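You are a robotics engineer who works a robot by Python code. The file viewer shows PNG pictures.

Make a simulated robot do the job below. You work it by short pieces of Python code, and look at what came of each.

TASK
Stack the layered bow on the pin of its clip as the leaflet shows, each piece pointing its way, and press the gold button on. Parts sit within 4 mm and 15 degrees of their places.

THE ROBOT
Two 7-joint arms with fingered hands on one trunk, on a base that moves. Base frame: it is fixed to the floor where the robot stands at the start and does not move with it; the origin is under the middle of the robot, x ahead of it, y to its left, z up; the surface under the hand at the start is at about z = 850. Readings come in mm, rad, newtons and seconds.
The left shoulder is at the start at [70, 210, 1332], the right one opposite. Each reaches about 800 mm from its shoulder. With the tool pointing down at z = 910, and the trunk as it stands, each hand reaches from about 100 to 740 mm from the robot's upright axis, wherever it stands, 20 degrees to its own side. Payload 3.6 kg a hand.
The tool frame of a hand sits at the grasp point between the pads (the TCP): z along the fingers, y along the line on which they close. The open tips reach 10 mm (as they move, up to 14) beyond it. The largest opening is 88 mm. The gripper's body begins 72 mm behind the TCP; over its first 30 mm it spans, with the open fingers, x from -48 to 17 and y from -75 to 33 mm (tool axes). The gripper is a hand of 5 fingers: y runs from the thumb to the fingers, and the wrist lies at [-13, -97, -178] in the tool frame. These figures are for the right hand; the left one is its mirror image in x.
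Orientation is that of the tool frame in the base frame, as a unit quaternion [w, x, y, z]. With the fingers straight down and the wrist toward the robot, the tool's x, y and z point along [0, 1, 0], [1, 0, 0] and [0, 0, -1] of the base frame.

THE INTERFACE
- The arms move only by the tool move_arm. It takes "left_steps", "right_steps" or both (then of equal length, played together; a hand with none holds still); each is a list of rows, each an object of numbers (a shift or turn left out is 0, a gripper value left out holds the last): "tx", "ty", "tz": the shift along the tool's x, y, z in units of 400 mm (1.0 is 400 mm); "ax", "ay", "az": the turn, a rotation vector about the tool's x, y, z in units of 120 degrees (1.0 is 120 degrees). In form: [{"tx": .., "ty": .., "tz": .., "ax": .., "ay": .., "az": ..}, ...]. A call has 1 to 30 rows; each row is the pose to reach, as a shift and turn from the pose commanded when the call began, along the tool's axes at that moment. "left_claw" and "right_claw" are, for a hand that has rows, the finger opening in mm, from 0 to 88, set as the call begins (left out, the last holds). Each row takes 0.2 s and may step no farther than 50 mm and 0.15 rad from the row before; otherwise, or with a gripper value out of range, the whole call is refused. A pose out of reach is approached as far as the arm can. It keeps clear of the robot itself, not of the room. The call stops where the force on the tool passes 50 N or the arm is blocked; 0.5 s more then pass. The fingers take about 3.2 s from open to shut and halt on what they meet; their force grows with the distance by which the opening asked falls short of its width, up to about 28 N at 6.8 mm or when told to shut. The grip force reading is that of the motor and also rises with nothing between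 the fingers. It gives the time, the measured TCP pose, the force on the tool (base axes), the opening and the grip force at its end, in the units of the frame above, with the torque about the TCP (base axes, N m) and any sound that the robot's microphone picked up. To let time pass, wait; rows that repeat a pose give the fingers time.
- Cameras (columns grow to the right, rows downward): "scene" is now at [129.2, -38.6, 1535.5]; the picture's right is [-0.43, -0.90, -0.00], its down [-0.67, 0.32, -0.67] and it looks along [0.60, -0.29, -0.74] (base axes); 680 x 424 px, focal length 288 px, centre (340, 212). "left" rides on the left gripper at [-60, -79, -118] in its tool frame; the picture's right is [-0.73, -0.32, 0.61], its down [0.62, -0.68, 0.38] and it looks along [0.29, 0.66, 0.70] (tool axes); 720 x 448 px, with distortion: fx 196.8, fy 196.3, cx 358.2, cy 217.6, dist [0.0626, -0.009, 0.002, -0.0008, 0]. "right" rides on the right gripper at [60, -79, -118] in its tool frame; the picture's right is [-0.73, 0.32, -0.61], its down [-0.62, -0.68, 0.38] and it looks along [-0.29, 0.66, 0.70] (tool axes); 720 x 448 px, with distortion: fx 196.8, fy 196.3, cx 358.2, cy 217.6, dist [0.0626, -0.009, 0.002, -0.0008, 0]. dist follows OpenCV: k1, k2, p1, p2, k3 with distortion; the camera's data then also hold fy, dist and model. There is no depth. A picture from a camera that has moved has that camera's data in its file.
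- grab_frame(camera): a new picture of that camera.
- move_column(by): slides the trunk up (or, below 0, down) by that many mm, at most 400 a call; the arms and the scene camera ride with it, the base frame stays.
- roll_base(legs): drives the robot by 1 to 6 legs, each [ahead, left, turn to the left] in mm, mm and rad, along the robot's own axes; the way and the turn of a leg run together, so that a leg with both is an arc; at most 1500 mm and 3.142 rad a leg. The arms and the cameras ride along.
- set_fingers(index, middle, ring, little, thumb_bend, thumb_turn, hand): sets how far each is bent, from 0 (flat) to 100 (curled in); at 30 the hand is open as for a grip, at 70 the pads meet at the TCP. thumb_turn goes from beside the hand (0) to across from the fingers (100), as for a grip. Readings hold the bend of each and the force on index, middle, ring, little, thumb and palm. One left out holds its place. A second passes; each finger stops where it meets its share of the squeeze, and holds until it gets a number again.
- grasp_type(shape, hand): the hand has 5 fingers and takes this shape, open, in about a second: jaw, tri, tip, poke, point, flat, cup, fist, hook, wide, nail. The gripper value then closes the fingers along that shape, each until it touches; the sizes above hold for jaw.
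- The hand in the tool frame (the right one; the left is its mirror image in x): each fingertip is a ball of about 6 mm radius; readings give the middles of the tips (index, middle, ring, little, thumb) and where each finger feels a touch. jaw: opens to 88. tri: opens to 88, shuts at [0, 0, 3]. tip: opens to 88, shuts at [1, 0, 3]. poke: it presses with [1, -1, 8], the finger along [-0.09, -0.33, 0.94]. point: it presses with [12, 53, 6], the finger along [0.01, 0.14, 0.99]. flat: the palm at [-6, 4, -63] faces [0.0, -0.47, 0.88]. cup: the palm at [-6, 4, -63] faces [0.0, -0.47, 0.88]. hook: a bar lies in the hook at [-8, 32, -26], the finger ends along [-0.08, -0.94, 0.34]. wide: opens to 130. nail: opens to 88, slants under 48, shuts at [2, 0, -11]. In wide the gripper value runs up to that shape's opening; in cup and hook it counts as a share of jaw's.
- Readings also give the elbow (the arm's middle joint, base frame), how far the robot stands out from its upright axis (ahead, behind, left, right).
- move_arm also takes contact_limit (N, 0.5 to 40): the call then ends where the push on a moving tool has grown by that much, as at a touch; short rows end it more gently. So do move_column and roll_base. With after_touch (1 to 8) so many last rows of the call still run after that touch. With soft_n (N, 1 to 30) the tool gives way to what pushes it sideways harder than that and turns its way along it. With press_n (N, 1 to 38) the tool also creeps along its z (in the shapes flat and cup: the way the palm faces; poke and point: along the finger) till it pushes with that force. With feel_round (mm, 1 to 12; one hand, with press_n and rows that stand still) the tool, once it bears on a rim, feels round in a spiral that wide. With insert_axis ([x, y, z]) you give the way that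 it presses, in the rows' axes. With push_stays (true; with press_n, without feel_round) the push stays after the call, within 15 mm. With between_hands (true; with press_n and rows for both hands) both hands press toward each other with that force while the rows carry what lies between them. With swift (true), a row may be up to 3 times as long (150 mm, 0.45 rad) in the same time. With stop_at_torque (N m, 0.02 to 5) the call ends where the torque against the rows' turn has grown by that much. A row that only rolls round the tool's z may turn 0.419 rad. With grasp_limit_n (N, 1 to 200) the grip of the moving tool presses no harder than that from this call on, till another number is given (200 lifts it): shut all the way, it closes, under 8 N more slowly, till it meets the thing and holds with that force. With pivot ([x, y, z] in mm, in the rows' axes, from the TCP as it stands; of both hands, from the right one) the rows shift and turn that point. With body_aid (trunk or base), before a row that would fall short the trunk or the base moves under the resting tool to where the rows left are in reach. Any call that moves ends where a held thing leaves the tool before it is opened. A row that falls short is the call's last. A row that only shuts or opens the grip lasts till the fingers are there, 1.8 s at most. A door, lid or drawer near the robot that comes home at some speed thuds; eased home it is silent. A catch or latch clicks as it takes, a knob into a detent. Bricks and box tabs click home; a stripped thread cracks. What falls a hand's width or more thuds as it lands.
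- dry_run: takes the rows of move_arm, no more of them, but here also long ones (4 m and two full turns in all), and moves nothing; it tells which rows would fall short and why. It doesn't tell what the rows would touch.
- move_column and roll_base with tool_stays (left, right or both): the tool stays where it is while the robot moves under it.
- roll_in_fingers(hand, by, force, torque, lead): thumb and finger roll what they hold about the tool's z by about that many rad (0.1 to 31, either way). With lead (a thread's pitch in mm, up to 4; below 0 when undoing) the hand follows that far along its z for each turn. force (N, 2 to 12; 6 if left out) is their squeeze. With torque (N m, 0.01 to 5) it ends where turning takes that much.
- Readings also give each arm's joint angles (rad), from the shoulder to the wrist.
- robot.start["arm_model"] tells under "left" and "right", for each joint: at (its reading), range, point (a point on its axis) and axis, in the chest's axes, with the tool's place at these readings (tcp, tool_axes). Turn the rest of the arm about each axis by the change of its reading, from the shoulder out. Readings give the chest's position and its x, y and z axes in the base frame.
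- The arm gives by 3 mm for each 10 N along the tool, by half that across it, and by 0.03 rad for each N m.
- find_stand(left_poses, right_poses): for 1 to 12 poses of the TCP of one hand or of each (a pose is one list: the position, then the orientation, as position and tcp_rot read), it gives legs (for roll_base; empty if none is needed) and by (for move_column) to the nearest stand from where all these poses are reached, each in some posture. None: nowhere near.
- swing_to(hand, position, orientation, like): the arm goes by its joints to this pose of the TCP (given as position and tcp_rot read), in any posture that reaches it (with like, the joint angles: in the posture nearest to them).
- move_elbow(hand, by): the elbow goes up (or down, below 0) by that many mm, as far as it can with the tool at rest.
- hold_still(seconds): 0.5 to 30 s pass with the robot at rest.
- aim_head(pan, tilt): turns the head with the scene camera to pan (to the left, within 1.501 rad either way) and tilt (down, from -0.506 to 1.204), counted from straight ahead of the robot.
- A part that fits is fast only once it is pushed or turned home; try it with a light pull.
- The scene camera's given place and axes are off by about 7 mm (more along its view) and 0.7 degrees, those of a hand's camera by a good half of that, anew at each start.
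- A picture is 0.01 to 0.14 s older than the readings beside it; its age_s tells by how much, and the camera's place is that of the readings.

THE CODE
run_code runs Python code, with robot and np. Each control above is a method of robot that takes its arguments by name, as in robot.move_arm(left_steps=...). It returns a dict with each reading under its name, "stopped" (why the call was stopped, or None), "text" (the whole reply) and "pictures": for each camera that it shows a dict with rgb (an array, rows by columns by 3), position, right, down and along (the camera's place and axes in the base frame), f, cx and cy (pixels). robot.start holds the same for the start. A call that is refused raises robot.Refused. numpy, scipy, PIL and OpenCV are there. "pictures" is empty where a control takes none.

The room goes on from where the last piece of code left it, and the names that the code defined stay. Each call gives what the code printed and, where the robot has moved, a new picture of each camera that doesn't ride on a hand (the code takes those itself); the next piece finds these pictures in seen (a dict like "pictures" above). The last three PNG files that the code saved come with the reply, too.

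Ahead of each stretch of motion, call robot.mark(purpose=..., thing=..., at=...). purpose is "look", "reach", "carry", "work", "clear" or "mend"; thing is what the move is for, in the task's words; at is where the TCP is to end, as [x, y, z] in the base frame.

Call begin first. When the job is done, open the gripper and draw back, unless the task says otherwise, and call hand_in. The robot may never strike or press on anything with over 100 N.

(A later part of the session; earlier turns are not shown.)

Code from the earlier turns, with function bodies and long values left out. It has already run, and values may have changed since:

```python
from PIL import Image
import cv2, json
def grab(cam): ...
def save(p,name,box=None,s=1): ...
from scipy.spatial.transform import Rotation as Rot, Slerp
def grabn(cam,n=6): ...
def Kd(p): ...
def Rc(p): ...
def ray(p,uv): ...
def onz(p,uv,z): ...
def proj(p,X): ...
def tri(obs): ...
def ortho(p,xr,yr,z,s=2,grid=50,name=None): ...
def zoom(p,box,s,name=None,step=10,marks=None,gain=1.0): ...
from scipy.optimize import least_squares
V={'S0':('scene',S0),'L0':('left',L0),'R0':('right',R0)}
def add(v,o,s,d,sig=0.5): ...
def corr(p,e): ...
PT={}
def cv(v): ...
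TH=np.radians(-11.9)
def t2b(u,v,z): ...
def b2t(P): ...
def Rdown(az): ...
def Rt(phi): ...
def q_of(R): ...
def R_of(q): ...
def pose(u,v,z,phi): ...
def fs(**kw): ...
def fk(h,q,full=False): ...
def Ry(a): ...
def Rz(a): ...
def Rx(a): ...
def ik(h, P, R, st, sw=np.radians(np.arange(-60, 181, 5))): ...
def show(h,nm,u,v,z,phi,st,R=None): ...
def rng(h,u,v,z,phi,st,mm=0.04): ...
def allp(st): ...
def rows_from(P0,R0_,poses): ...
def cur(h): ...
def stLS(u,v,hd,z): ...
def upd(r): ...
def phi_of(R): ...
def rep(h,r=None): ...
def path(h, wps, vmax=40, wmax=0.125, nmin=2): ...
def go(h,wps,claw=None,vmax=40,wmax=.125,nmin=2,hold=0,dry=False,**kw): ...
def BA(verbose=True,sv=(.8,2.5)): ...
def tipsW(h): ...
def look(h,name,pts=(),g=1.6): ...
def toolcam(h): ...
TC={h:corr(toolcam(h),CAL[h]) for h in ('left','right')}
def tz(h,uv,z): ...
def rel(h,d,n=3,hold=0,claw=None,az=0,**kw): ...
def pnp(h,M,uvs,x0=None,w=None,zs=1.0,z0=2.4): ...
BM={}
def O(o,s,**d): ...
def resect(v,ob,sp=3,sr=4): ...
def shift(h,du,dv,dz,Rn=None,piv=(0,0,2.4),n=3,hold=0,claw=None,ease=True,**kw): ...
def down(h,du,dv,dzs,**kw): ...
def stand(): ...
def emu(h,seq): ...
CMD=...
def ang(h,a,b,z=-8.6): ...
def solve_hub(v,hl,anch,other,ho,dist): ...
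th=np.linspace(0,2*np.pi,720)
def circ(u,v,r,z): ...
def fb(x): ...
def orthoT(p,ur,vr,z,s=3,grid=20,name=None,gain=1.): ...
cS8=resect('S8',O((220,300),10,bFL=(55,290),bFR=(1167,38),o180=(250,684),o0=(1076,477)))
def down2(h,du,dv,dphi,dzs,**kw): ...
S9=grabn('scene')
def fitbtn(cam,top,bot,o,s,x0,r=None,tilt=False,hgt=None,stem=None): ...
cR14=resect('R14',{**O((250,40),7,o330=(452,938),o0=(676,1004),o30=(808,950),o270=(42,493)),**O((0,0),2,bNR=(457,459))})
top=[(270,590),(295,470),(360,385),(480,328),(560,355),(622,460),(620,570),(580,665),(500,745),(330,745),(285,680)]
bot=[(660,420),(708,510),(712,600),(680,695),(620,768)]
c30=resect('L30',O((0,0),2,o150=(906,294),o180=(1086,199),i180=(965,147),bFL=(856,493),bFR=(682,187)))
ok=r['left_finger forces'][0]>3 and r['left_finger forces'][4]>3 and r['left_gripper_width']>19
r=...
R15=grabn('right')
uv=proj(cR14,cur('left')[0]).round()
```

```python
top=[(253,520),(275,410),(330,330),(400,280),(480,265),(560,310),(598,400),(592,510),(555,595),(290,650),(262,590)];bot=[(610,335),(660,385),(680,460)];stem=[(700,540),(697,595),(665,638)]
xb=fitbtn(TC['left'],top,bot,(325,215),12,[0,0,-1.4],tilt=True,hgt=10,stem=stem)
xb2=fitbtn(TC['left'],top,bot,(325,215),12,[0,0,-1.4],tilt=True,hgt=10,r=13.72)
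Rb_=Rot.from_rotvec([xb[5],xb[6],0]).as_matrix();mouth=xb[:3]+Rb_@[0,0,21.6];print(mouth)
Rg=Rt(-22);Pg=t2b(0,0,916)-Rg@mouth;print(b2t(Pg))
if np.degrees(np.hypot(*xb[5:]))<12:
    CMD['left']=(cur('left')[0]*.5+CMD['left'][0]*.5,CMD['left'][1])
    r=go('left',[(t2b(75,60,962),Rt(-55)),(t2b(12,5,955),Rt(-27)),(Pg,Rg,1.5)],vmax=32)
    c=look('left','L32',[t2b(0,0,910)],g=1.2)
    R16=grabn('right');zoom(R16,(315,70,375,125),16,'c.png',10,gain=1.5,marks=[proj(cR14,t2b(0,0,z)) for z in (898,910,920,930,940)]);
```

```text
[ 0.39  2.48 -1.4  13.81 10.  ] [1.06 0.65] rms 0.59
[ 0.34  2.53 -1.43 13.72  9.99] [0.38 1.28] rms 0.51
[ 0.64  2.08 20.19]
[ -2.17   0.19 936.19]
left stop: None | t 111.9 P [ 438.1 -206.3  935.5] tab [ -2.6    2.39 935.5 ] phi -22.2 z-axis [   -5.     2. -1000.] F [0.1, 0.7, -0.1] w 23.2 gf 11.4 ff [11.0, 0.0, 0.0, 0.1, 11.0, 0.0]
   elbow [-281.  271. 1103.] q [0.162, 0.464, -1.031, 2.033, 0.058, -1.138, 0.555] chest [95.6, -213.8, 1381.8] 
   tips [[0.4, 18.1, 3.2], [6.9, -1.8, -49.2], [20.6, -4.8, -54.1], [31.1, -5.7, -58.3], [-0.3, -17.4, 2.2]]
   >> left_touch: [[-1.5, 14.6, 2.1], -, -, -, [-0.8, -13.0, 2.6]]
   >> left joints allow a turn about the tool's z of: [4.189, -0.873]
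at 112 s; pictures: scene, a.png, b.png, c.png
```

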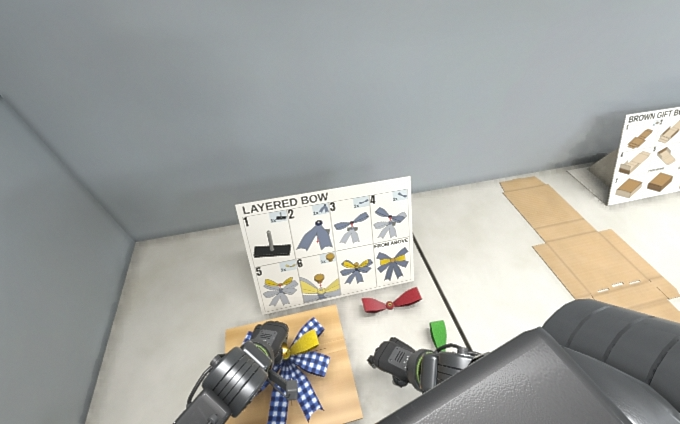

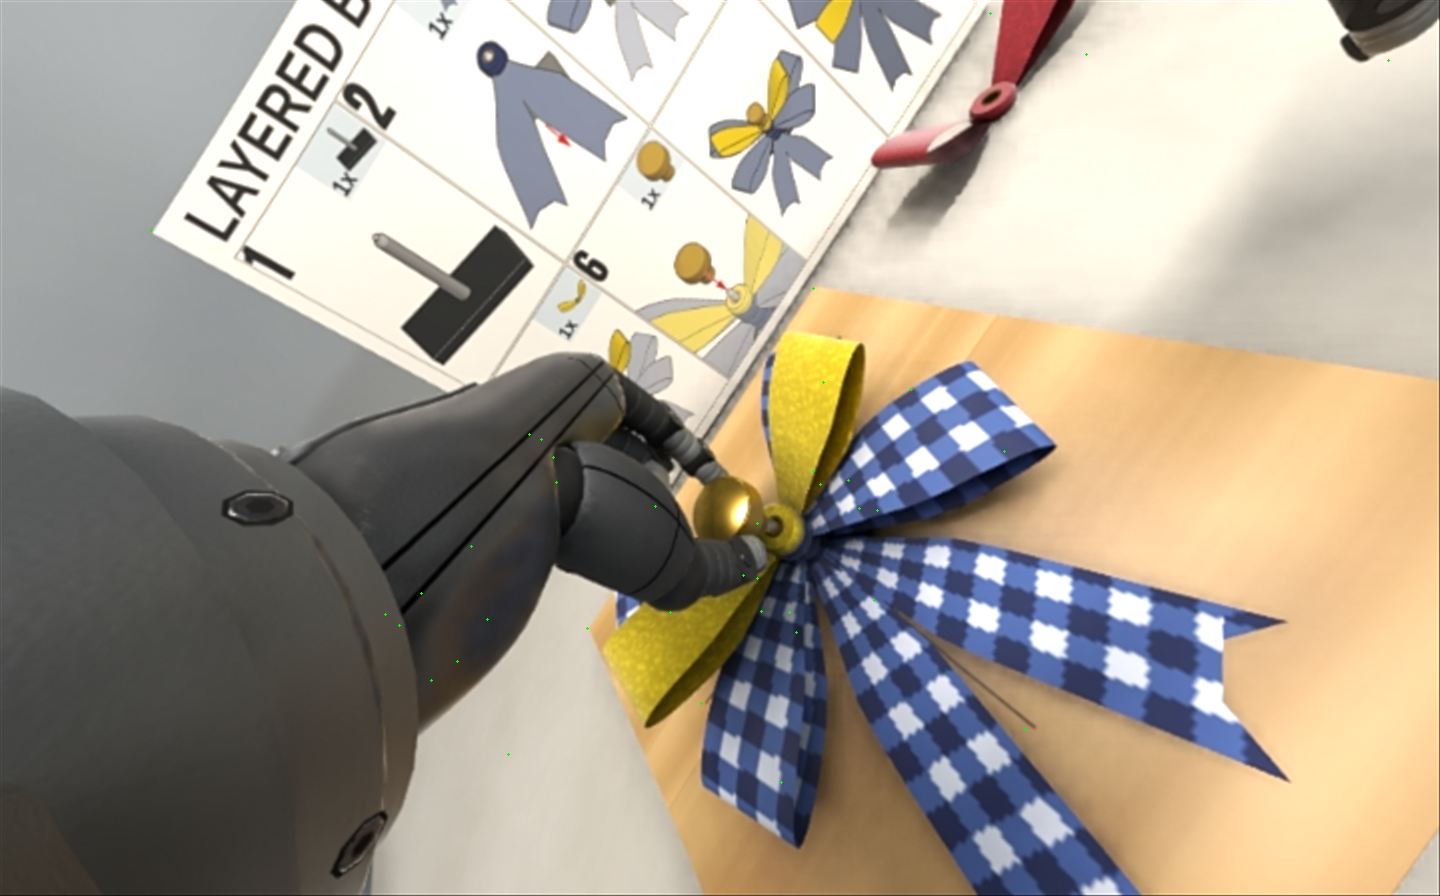

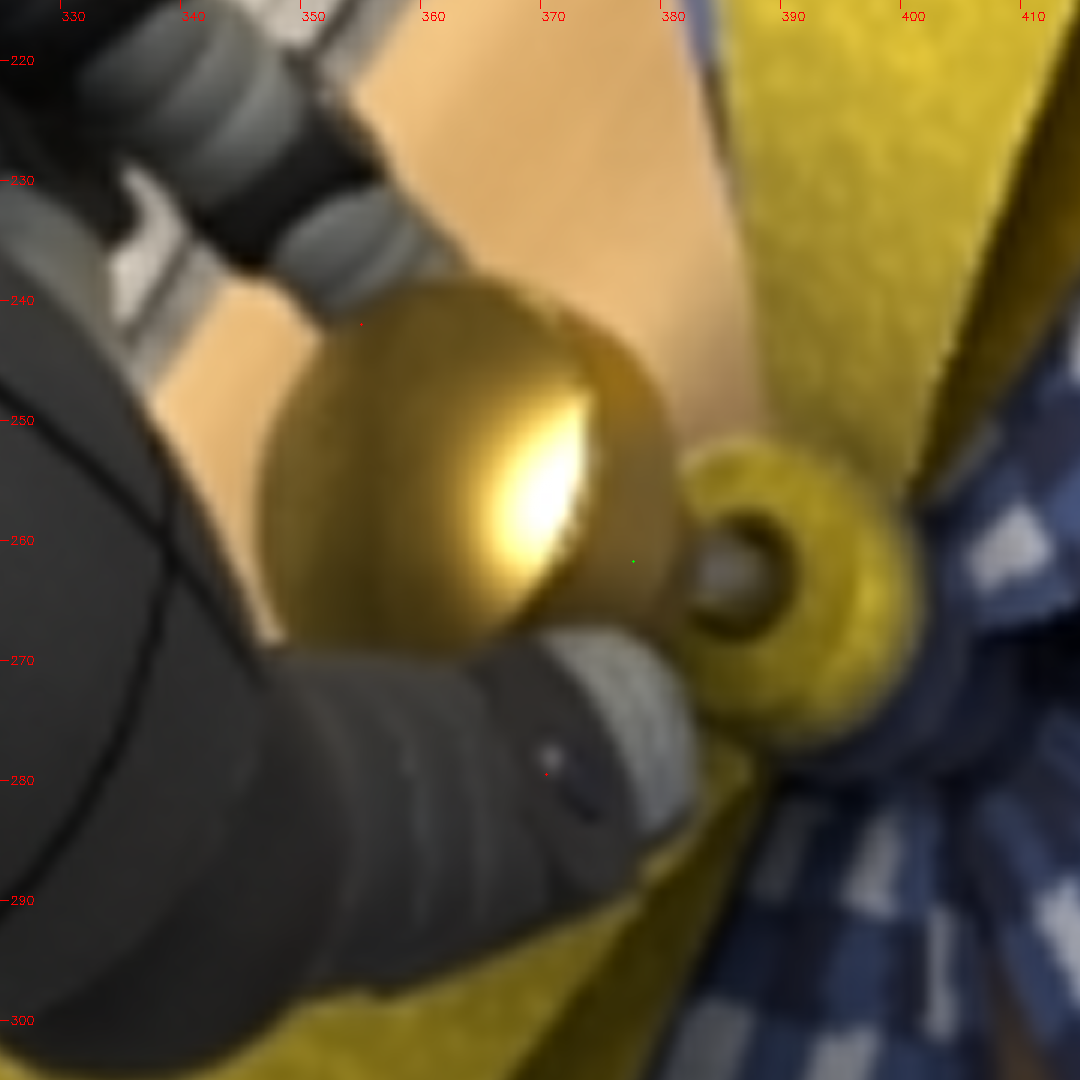

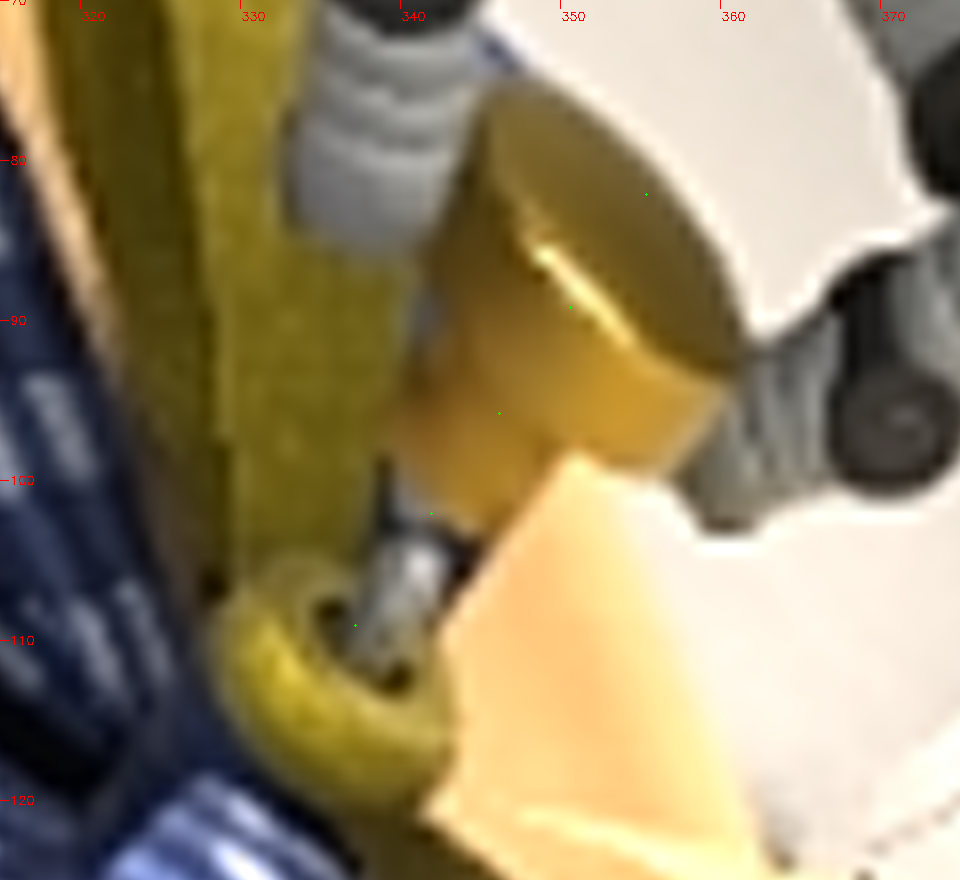

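```python
V['R16']=('right',R16)
def tiles(v,c,keys,s=10,w=14,gain=1.3):
    ims=[];org={}
    for k in keys:
        uv=np.round(proj(c,BM[k]));org[k]=uv-w;im=zoom(V[v][1],(uv[0]-w,uv[1]-w,uv[0]+w,uv[1]+w),s,None,0,gain=gain);cv2.putText(im,v+' '+k,(4,14),0,.5,(255,0,0),1);ims.append(im)
    return np.hstack(ims),org
BM['h4']=t2b(0,0,898)
T={}
rowsI=[]
for v,keys in [('R16',['o330','o0','o270','bNR','h4']),('L32',['o270','bFR','o0','o210','h4']),('L31',['o150','o180','bFL','bFR','h4']),('R14',['o330','o0','o270','bNR','h4'])]:
    im,o=tiles(v,cv(v),keys);rowsI.append(im);T[v]=(o,keys,len(rowsI)-1)
Image.fromarray(np.vstack(rowsI)).save('a.png')
S10=grabn('scene');Image.fromarray(np.hstack([zoom(S9,(268,335,302,369),18,None,5),zoom(S10,(268,335,302,369),18,None,5)])).save('b.png')
```

```text
at 112 s; pictures: a.png, b.png
```

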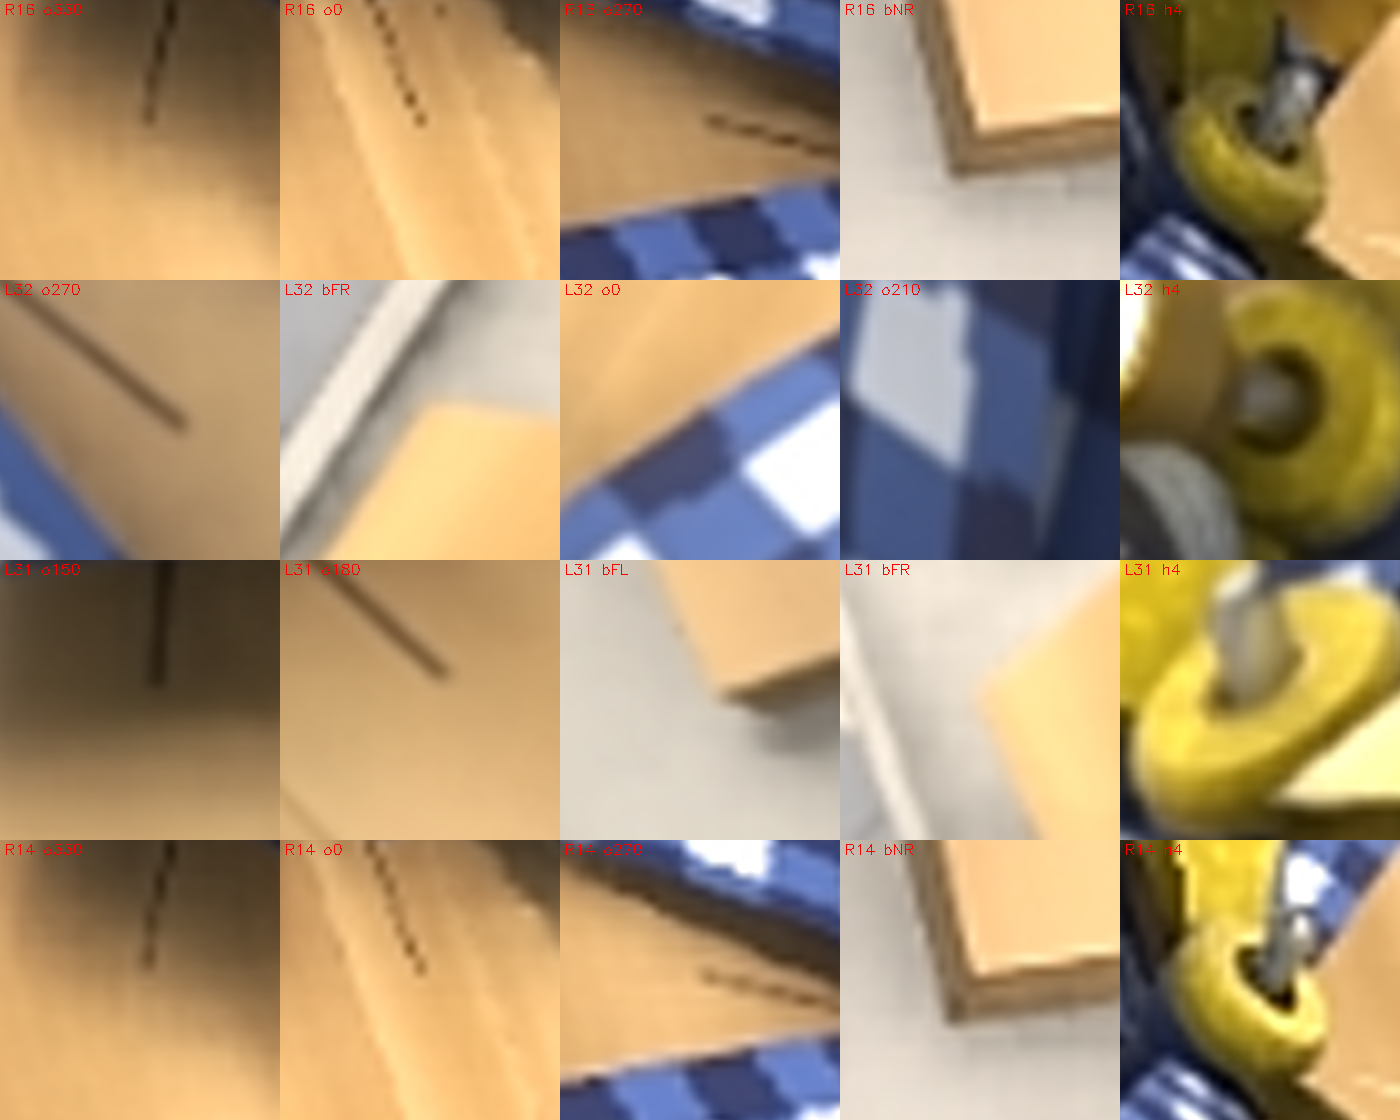

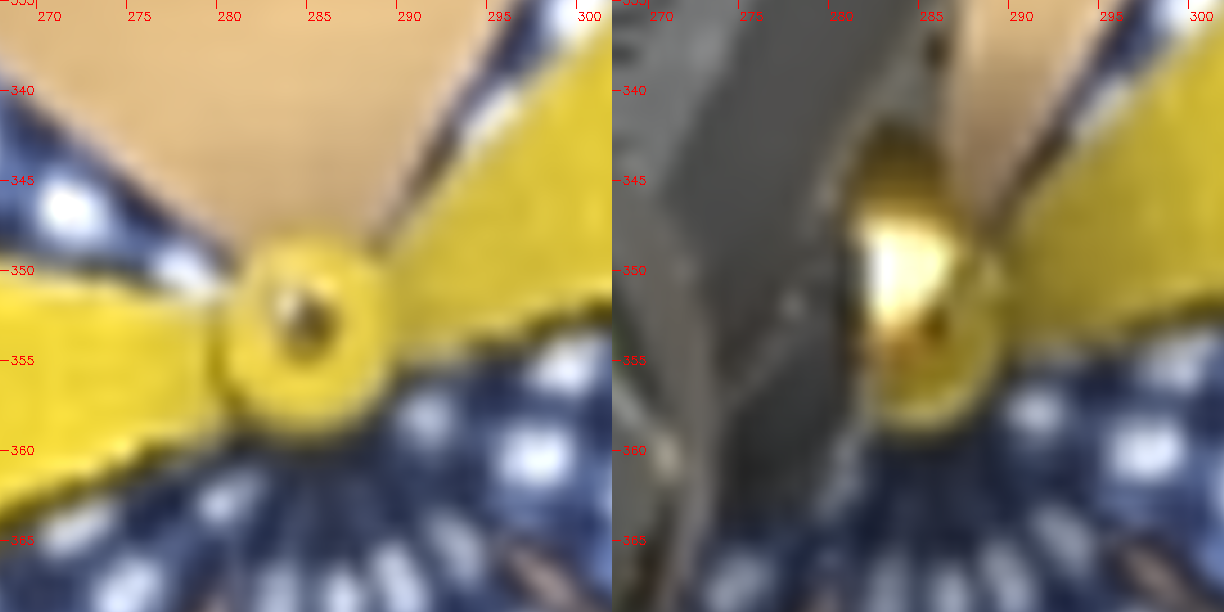

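```python
def TO(v,**d):
    o,keys,row=T[v];return {k:o[k]+(np.array(p)-[280*keys.index(k),280*row])/10 for k,p in d.items()}
oR=TO('R16',o330=(147,127),o0=(423,128),o270=(704,119),bNR=(977,133));cR16=resect('R16',oR)
o31=TO('L31',o150=(156,688),o180=(450,679),bFL=(716,699),bFR=(976,690));c31=resect('L31',o31)
X4,e=tri([(cR16,TO('R16',h4=(1268,136))['h4']),(c31,TO('L31',h4=(1257,670))['h4']),(cS8,(268+308/18,335+328/18))]);print('h4',b2t(X4),e);BM['h4']=X4
c32=resect('L32',TO('L32',o270=(187,431),bFR=(428,399),h4=(1271,396)))
def cdist(q,p):
    i=np.argmin(np.linalg.norm(q[:-1]-p,axis=1));t=q[i+1]-q[i];t/=np.linalg.norm(t);d=p-q[i];return t[0]*d[1]-t[1]*d[0]
def bcirc(x,k):
    R=Rz(TH)@Rot.from_rotvec([x[3],x[4],0]).as_matrix();r,z={'top':(x[5],21.6),'bot':(x[5],11.6),'stem':(x[6],0),'stop':(x[6],11.6)}[k]
    return np.c_[r*np.cos(th),r*np.sin(th),np.full(len(th),z)]@R.T+t2b(*x[:3])
def fitW(obs):
    def f(x):
        e=[]
        for c,o,s,d,sg in obs:
            for k,ps in d.items():
                q=proj(c,bcirc(x,k));e+=[cdist(q,np.array(o)+np.array(p)/s)/sg for p in ps]
        return np.r_[e,(x[5]-13.75)/.1,(x[6]-7.7)/.3,x[3:5]/.1]
    s=least_squares(f,[0,0,915,0,0,13.75,7.7]);print('mouth',s.x[:3],'tilt',np.degrees(s.x[3:5]),s.x[5:],'res',s.fun.round(1));return s.x
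dL=dict(top=[(255,520),(277,412),(330,335),(400,287),(480,272),(560,318),(597,400),(588,510),(550,592),(287,640),(263,585)],bot=[(610,333),(660,388),(682,460)])
dR=dict(top=[(500,85),(545,88),(630,145),(700,235),(748,335),(725,377),(650,355),(545,265),(487,160)],bot=[(650,478),(600,460),(432,285)],stem=[(392,440),(420,490),(465,525),(495,530)])
xw=fitW([(c32,(325,215),12,dL,.3),(cR16,(315,70),16,dR,.5)])
mk=lambda c:[p for k in ('top','bot','stem') for p in proj(c,bcirc(xw,k))[::20]]+[tuple(proj(c,t2b(0,0,z)))+((255,0,0),) for z in range(898,912,2)]
zoom(R16,(315,70,375,125),16,'a.png',10,gain=1.5,marks=mk(cR16));zoom(V['L32'][1],(335,225,405,295),14,'b.png',10,gain=1.5,marks=mk(c32));zoom(S10,(268,335,302,369),18,'c.png',5,marks=mk(cS8));
```

```text
R16 shift [-1.12  0.5   2.32 -1.65  0.05 -0.88] res {'o330': (-0.0, 0.2), 'o0': (0.2, -0.0), 'o270': (-0.1, 0.1), 'bNR': (0.0, -0.1)}
L31 shift [-0.2   0.64  2.44  0.89  0.75  3.48] res {'o150': (0.2, 0.2), 'o180': (0.0, -0.0), 'bFL': (-0.2, -0.1), 'bFR': (0.0, 0.0)}
h4 [  0.29  -0.79 898.  ] [array([ 0.1, -0.3]), array([0.7, 0.2]), array([ 0.3, -0.2])]
L32 shift [-0.38  2.26  3.15  3.08  0.22  0.85] res {'o270': (-0.1, -0.1), 'bFR': (0.1, -0.2), 'h4': (0.0, 0.2)}
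mouth [ -2.13   1.12 915.08] tilt [-0.67  1.97] [13.5   7.59] res [-0.4  0.5 -0.3 -1.2 -0.5  0.4  1.3  0.5 -0.4 -1.1 -0.9 -0.2 -1.1 -1.4 -2.3 -0.5  0.6  0.3  0.8  0.1  0.   0.4 -0.8 -0.1 -2.  -2.8 -0.9  0.2  0.1 -0.7 -2.5
 -0.4 -0.1  0.3]
at 112 s; pictures: a.png, b.png, c.png
```

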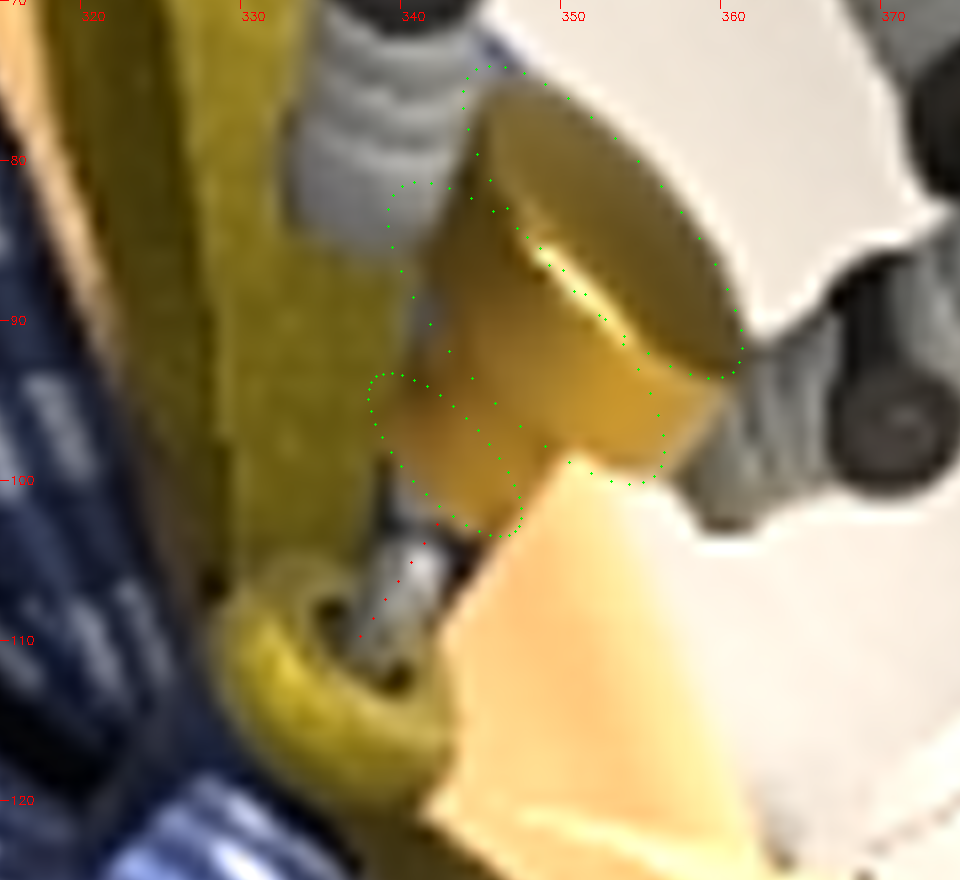

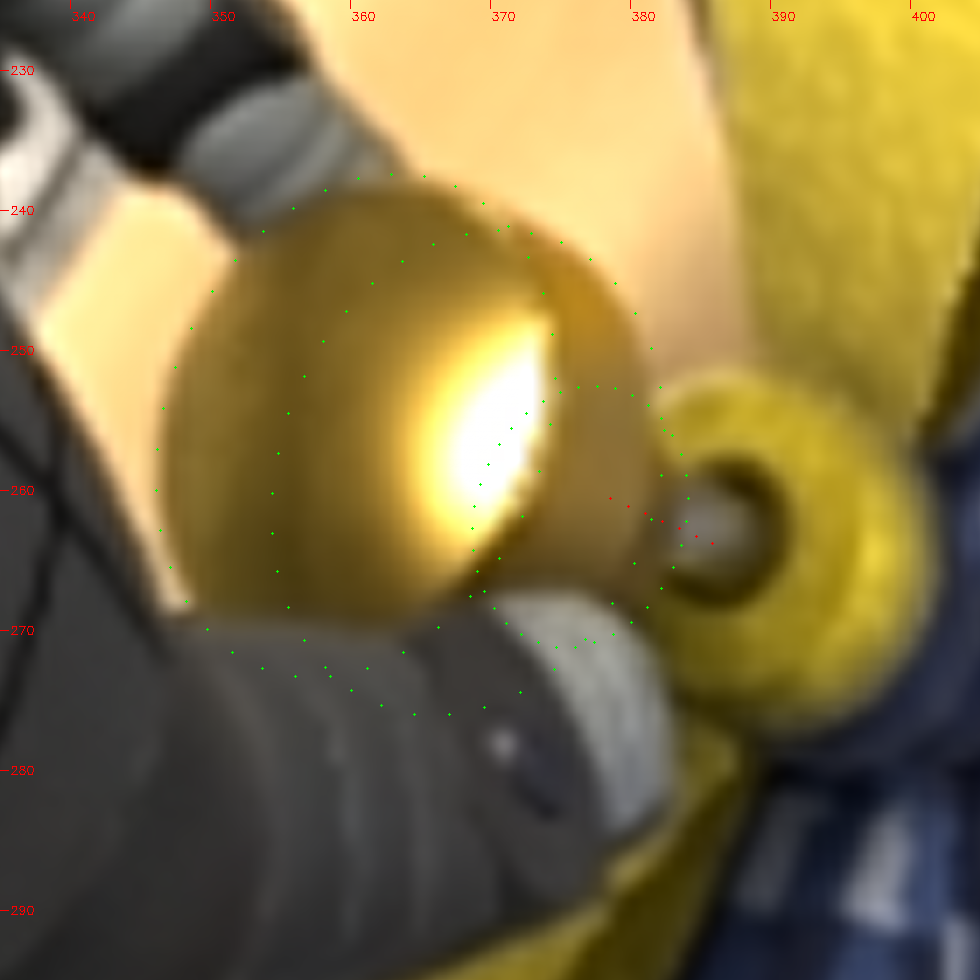

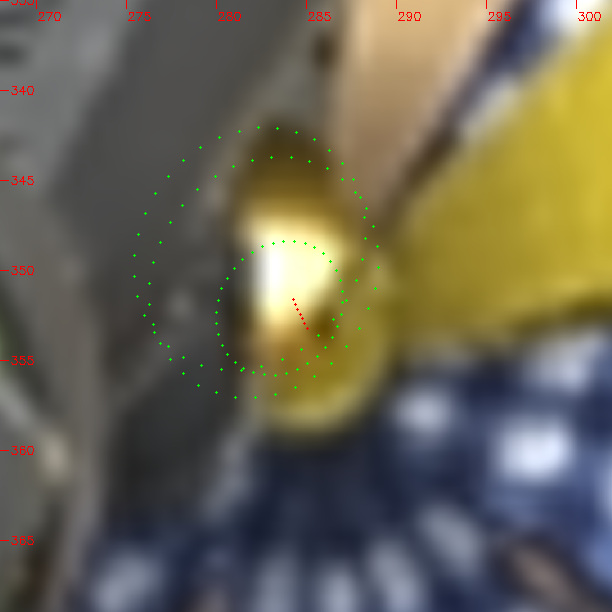

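```python
def tool2w(c,h,X): return c['position']+Rc(c)@Rc(TC[h]).T@(np.array(X)-TC[h]['position'])
print('mouth by in-hand',b2t(tool2w(c32,'left',mouth)))
r=shift('left',2.0,-1.5,-2.5,n=2)
p=grabn('left');V['L33']=('left',p);R17=grabn('right',10);V['R17']=('right',R17)
x1=xw.copy();x1[:3]=[0.3,-.5,912.5]
mk=lambda c,x:[p for k in ('top','bot','stem') for p in proj(c,bcirc(x,k))[::24]]
zoom(R17,(315,70,375,125),16,'a.png',10,gain=1.5,marks=mk(cR16,x1));zoom(p,(325,215,415,305),12,'b.png',10,gain=1.5)
im,o=tiles('L33',cv('L33'),['o270','bFR','h4']);T['L33']=(o,['o270','bFR','h4'],0);Image.fromarray(im).save('c.png')
```

```text
mouth by in-hand [  0.73   2.11 912.11]
left stop: None | t 112.6 P [ 440.4 -208.9  933.7] tab [  0.19   0.32 933.7 ] phi -22.2 z-axis [   -5.     2. -1000.] F [-0.1, 0.1, -0.7] w 23.2 gf 12.0 ff [11.0, 0.0, 0.1, 0.0, 11.0, 0.1]
   elbow [-279.  267. 1102.] q [0.166, 0.456, -1.033, 2.019, 0.056, -1.134, 0.555] chest [95.7, -214.0, 1381.8] 
   tips [[0.4, 18.1, 3.2], [6.9, -1.8, -49.2], [20.6, -4.8, -54.1], [31.1, -5.7, -58.3], [-0.3, -17.4, 2.2]]
   >> left_touch: [[-1.7, 15.0, 3.6], -, -, -, [0.9, -12.7, 1.4]]
   >> left joints allow a turn about the tool's z of: [4.189, -0.873]
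at 113 s; pictures: scene, a.png, b.png, c.png
```

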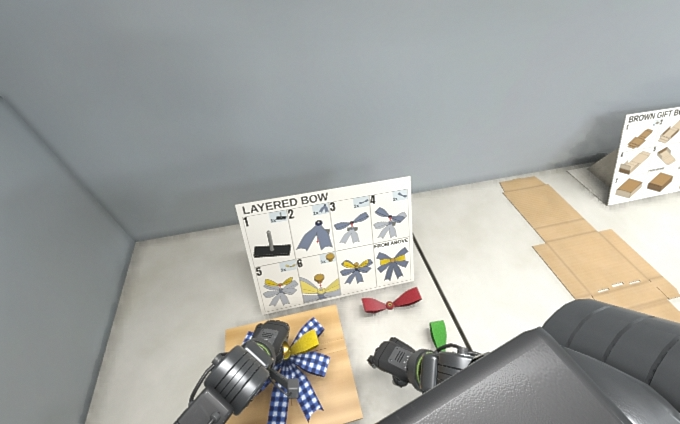

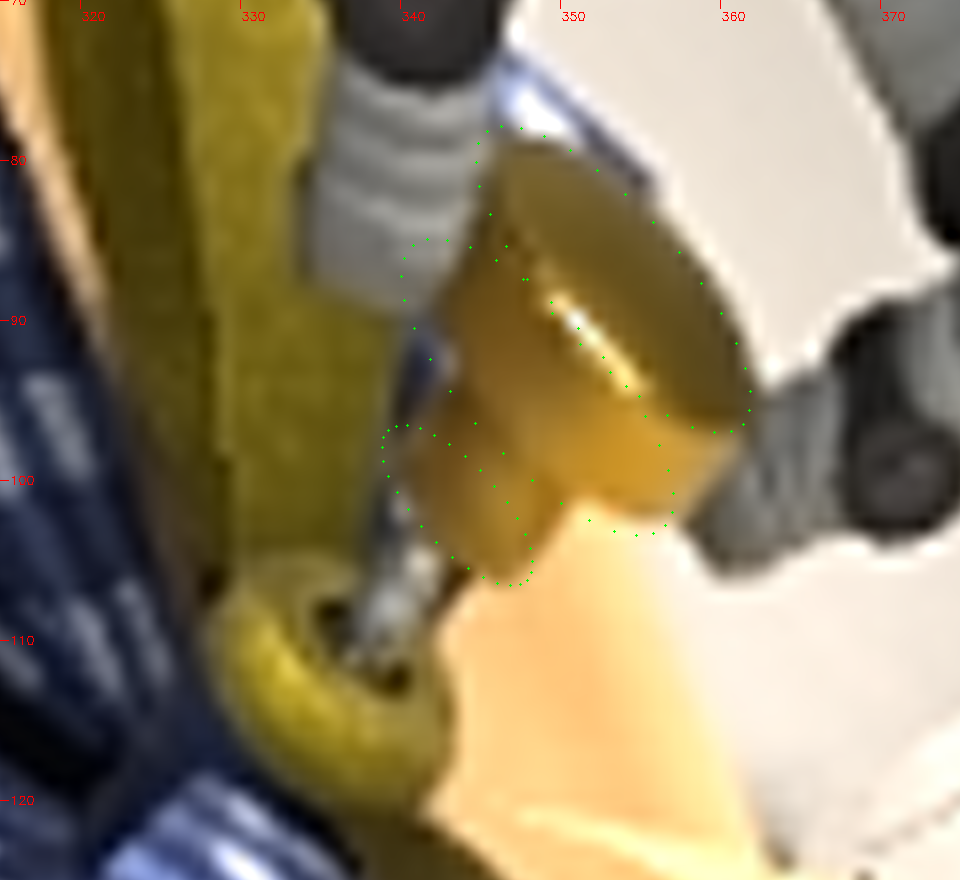

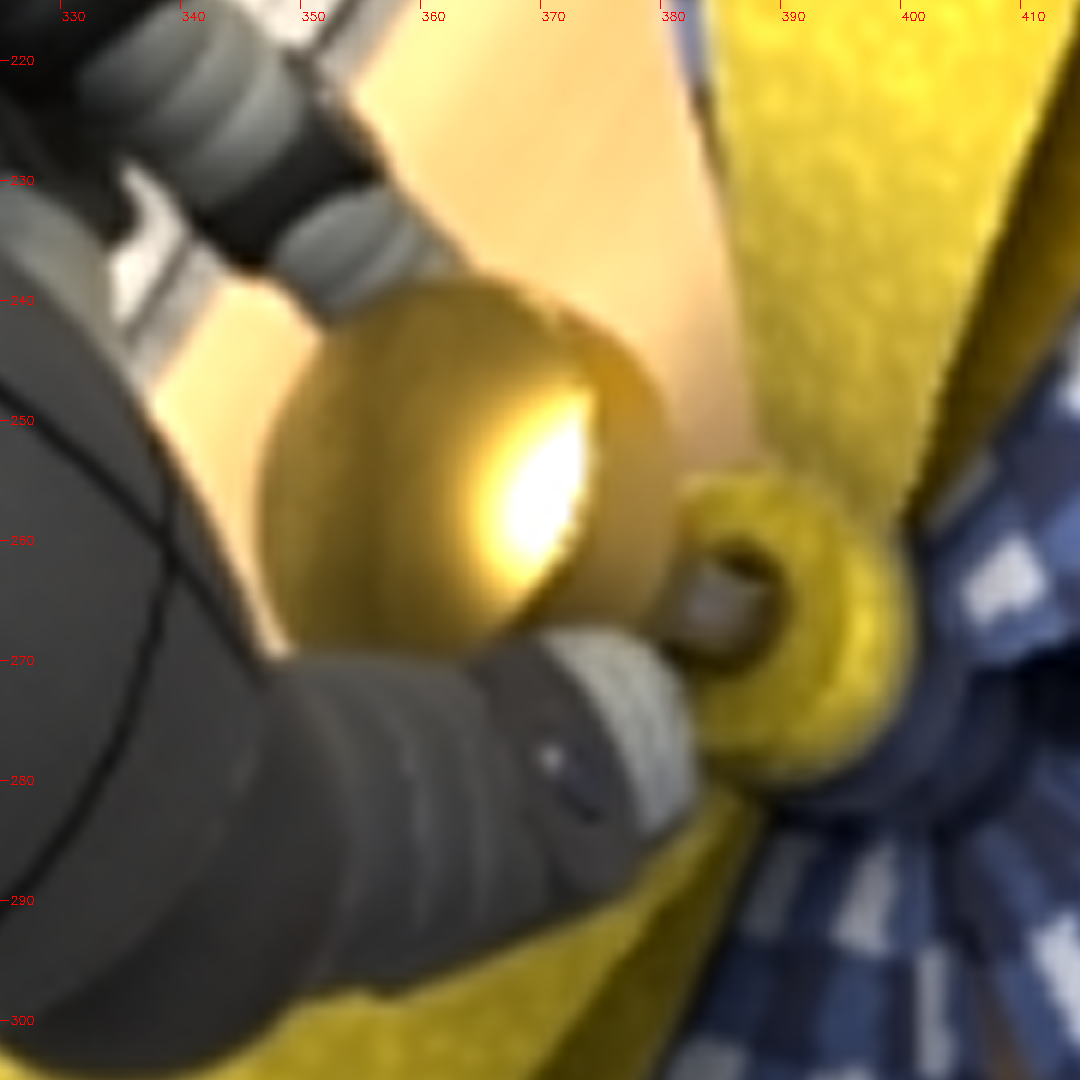

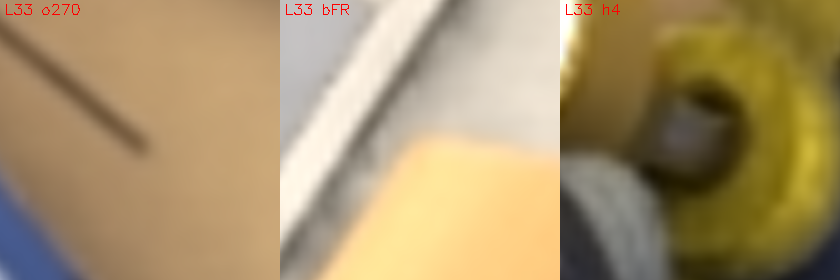

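```python
BM['t1']=onz(c32,(1287/2,621/2),863.3);BM['t2']=onz(c32,(1291/2,781/2),863.3);BM['hR']=onz(c32,(991/2,99/2),859)
rowsI=[]
for v,c_,keys in [('R16',cR16,['t1','t2','hR','lTL']),('L33',cv('L33'),['t1','t2','hR','lTL']),('S9',cS8,['t1','t2','hR','lTL']),('R2',cv('R2'),['hR','hY','bFR','lTL'])]:
    im,o=tiles(v,c_,keys,gain=1.1);rowsI.append(im);T[v+'b']=(o,keys,len(rowsI)-1)
Image.fromarray(np.vstack(rowsI)).save('a.png')
S11=grabn('scene',12)
Image.fromarray(np.hstack([zoom(S11,(268,335,302,369),18,None,5,gain=1.2),zoom(S11,(268,335,302,369),18,None,5,gain=1.2,marks=mk(cS8,x1))])).save('b.png')
```

```text
at 113 s; pictures: a.png, b.png
```

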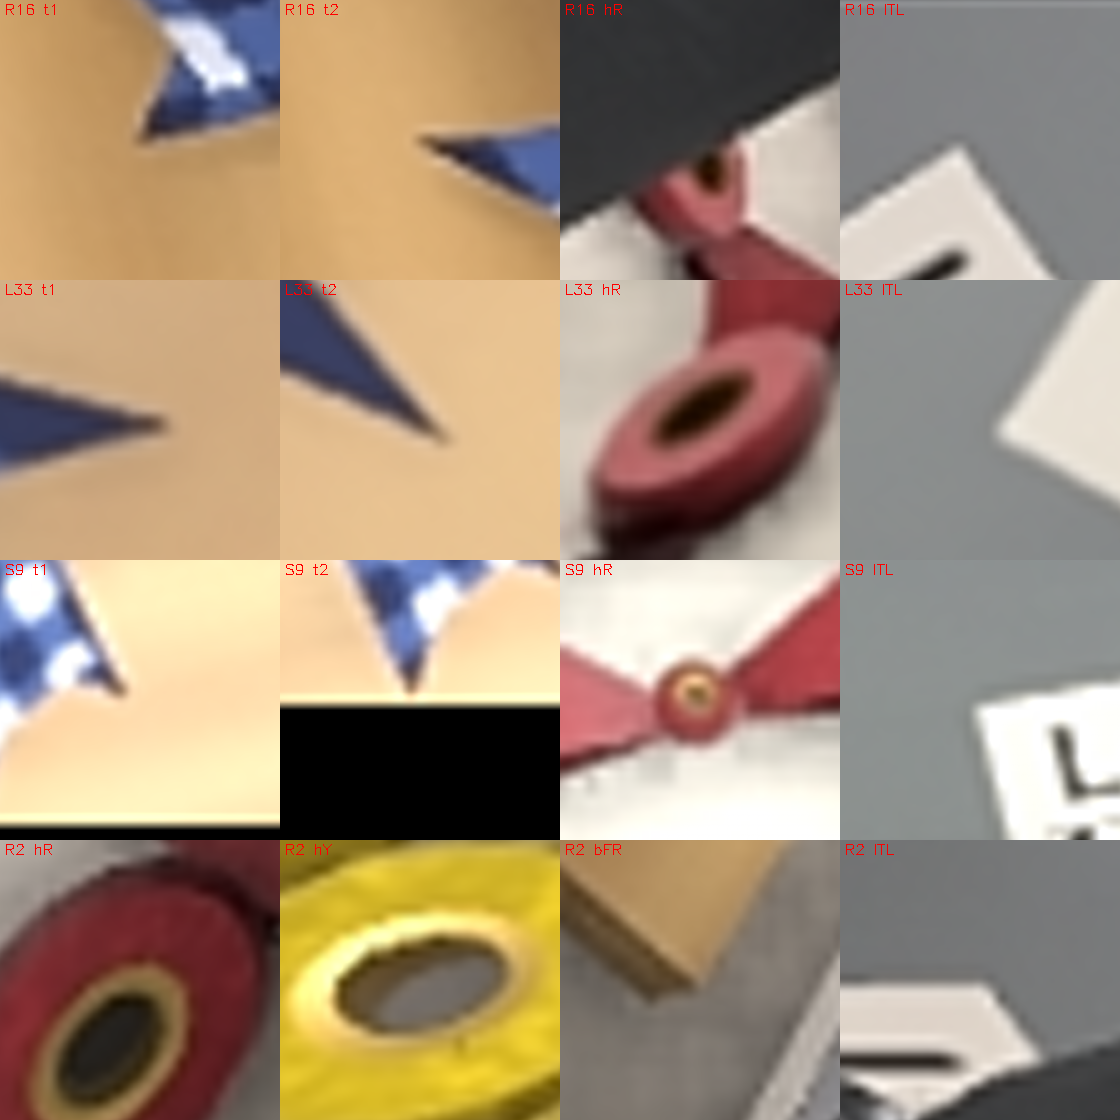

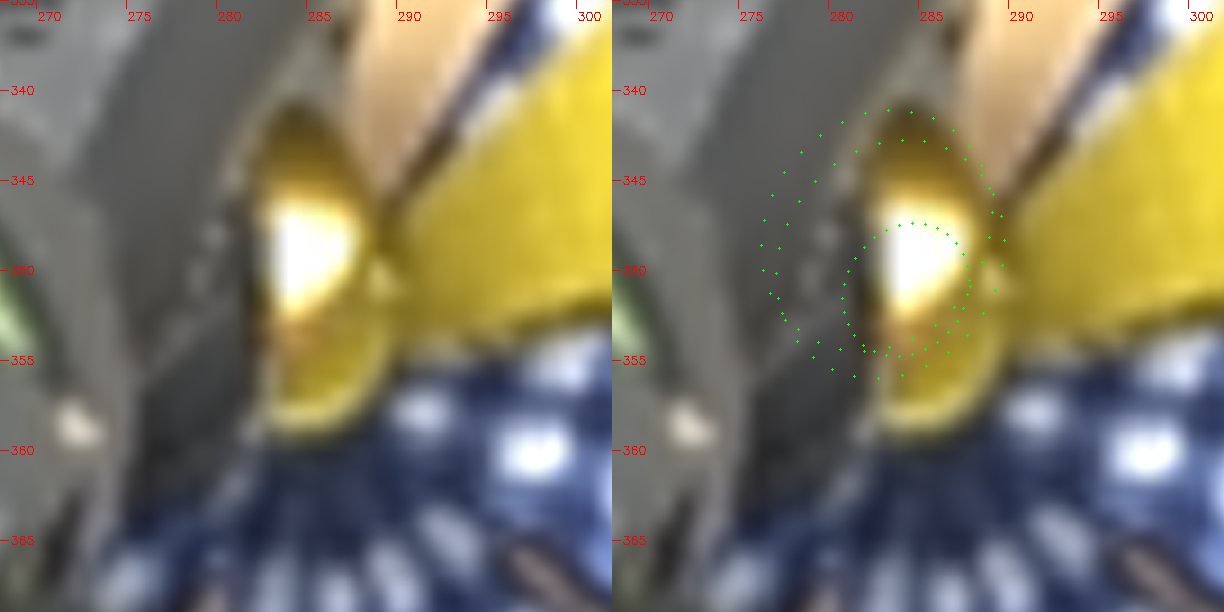

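```python
a=TO('R16b',t1=(133,145),t2=(410,135),lTL=(962,145));b=TO('S9b',t1=(132,700),t2=(412,702),hR=(693,693),lTL=(972,707));d=TO('R2b',hR=(111,1048),lTL=(988,982))
l=TO('L33b',t1=(183,423),t2=(457,446),hR=(705,409),lTL=(995,436))
for k in ('t1','t2'):
    A=onz(cR16,a[k],863.3);B=onz(cS8,b[k],863.3);print(b2t(A),b2t(B));BM[k]=A*.7+B*.3
BM['hR'],e=tri([(cS8,b['hR']),(cv('R2'),d['hR'])]);print(b2t(BM['hR']),e)
BM['lTL'],e=tri([(cS8,b['lTL']),(cv('R2'),d['lTL']),(cR16,a['lTL'])]);print(b2t(BM['lTL']),e,b2t(PT['lTL']))
c33=resect('L33',{**TO('L33',o270=(150,154),bFR=(418,133),h4=(697,136)),**l})
print('mouth by in-hand',b2t(tool2w(c33,'left',mouth)),'tcp',b2t(tool2w(c33,'left',[0,0,0])))
dR=dict(top=[(520,142),(755,390),(735,430),(655,408),(550,310),(495,205)],bot=[(665,515),(605,508),(465,365)],stem=[(405,470),(425,525),(475,575),(515,583)])
xw2=fitW([(c33,(325,215),12,dL,.3),(cR16,(315,70),16,dR,.5)])
print('pin in left',b2t(onz(c33,(325+715/12,215+612/12),899)),'pin in right',b2t(onz(cR16,(315+405/16,70+590/16),904.5)))
```

```text
[-120.49  -64.7   863.3 ] [-119.84  -63.08  863.3 ]
[-133.23  -28.5   863.3 ] [-132.44  -27.53  863.3 ]
[  70.83 -277.96  848.45] [array([0.5, 0.4]), array([ 2.5, -0.7])]
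[ 269.81   52.41 1113.61] [array([ 0.4, -0.6]), array([-2.1, -0.2]), array([ 0.4, -0.8])] [ 269.15   50.25 1115.16]
L33 shift [ 1.12 -0.24  0.72 -6.27 -6.41  2.09] res {'o270': (-0.3, -1.5), 'bFR': (0.4, -1.4), 'h4': (0.3, -0.6), 't1': (2.1, 0.2), 't2': (-0.5, 0.5), 'hR': (-0.6, 4.6), 'lTL': (-0.2, 0.3)}
mouth by in-hand [  2.5    0.58 911.1 ] tcp [  0.38   0.59 931.3 ]
mouth [  0.81  -0.15 912.72] tilt [0.1  1.75] [13.58  7.65] res [-0.1  0.7 -0.1 -1.1 -0.3  0.4  1.3  0.4 -0.4 -0.6 -0.5  0.  -0.8 -1.1 -2.4 -0.1 -0.3  0.2  0.4 -0.5 -1.2 -2.  -2.8 -1.5  0.1  0.7  0.  -1.7 -0.2  0.   0.3]
pin in left [  0.34   0.5  899.  ] pin in right [ -0.23  -1.49 904.5 ]
at 113 s; pictures: none, as the robot has not moved
```

```python
r=down2('left',-1.2,-.4,0,[.2,.6,1.6,3,4.5,6,7.5,9,10.5,12,13.5],contact_limit=3)
def lookb(n):
    p=grabn('left');V[n]=('left',p);q=grabn('right',10)
    zoom(q,(315,70,375,125),16,'a.png',10,gain=1.5,marks=mk(cR16,np.r_[.2,-.5,898,0,0,13.6,7.6]));zoom(p,(325,215,415,305),12,'b.png',10,gain=1.5);return q
R18=lookb('L34')
```

```text
left stop: None | t 115.2 P [ 439.  -211.3  921. ] tab [ -0.69  -2.32 921.  ] phi -22.2 z-axis [   -4.    -0. -1000.] F [-0.4, 0.4, 2.0] w 21.8 gf 12.1 ff [11.0, 0.0, 0.0, 0.0, 11.4, 0.0]
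   elbow [-282.  265. 1100.] q [0.154, 0.445, -1.038, 1.981, 0.037, -1.1, 0.559] chest [95.6, -213.8, 1381.8] 
   tips [[0.6, 17.0, 3.7], [6.9, -1.8, -49.2], [21.2, -2.3, -54.9], [30.7, -4.4, -58.3], [-0.6, -16.8, 2.6]]
   >> left_touch: [[-0.8, 13.4, 3.1], -, -, -, [0.0, -12.8, 2.2]]
   >> left joints allow a turn about the tool's z of: [4.189, -0.873]
at 115 s; pictures: scene, a.png, b.png
```

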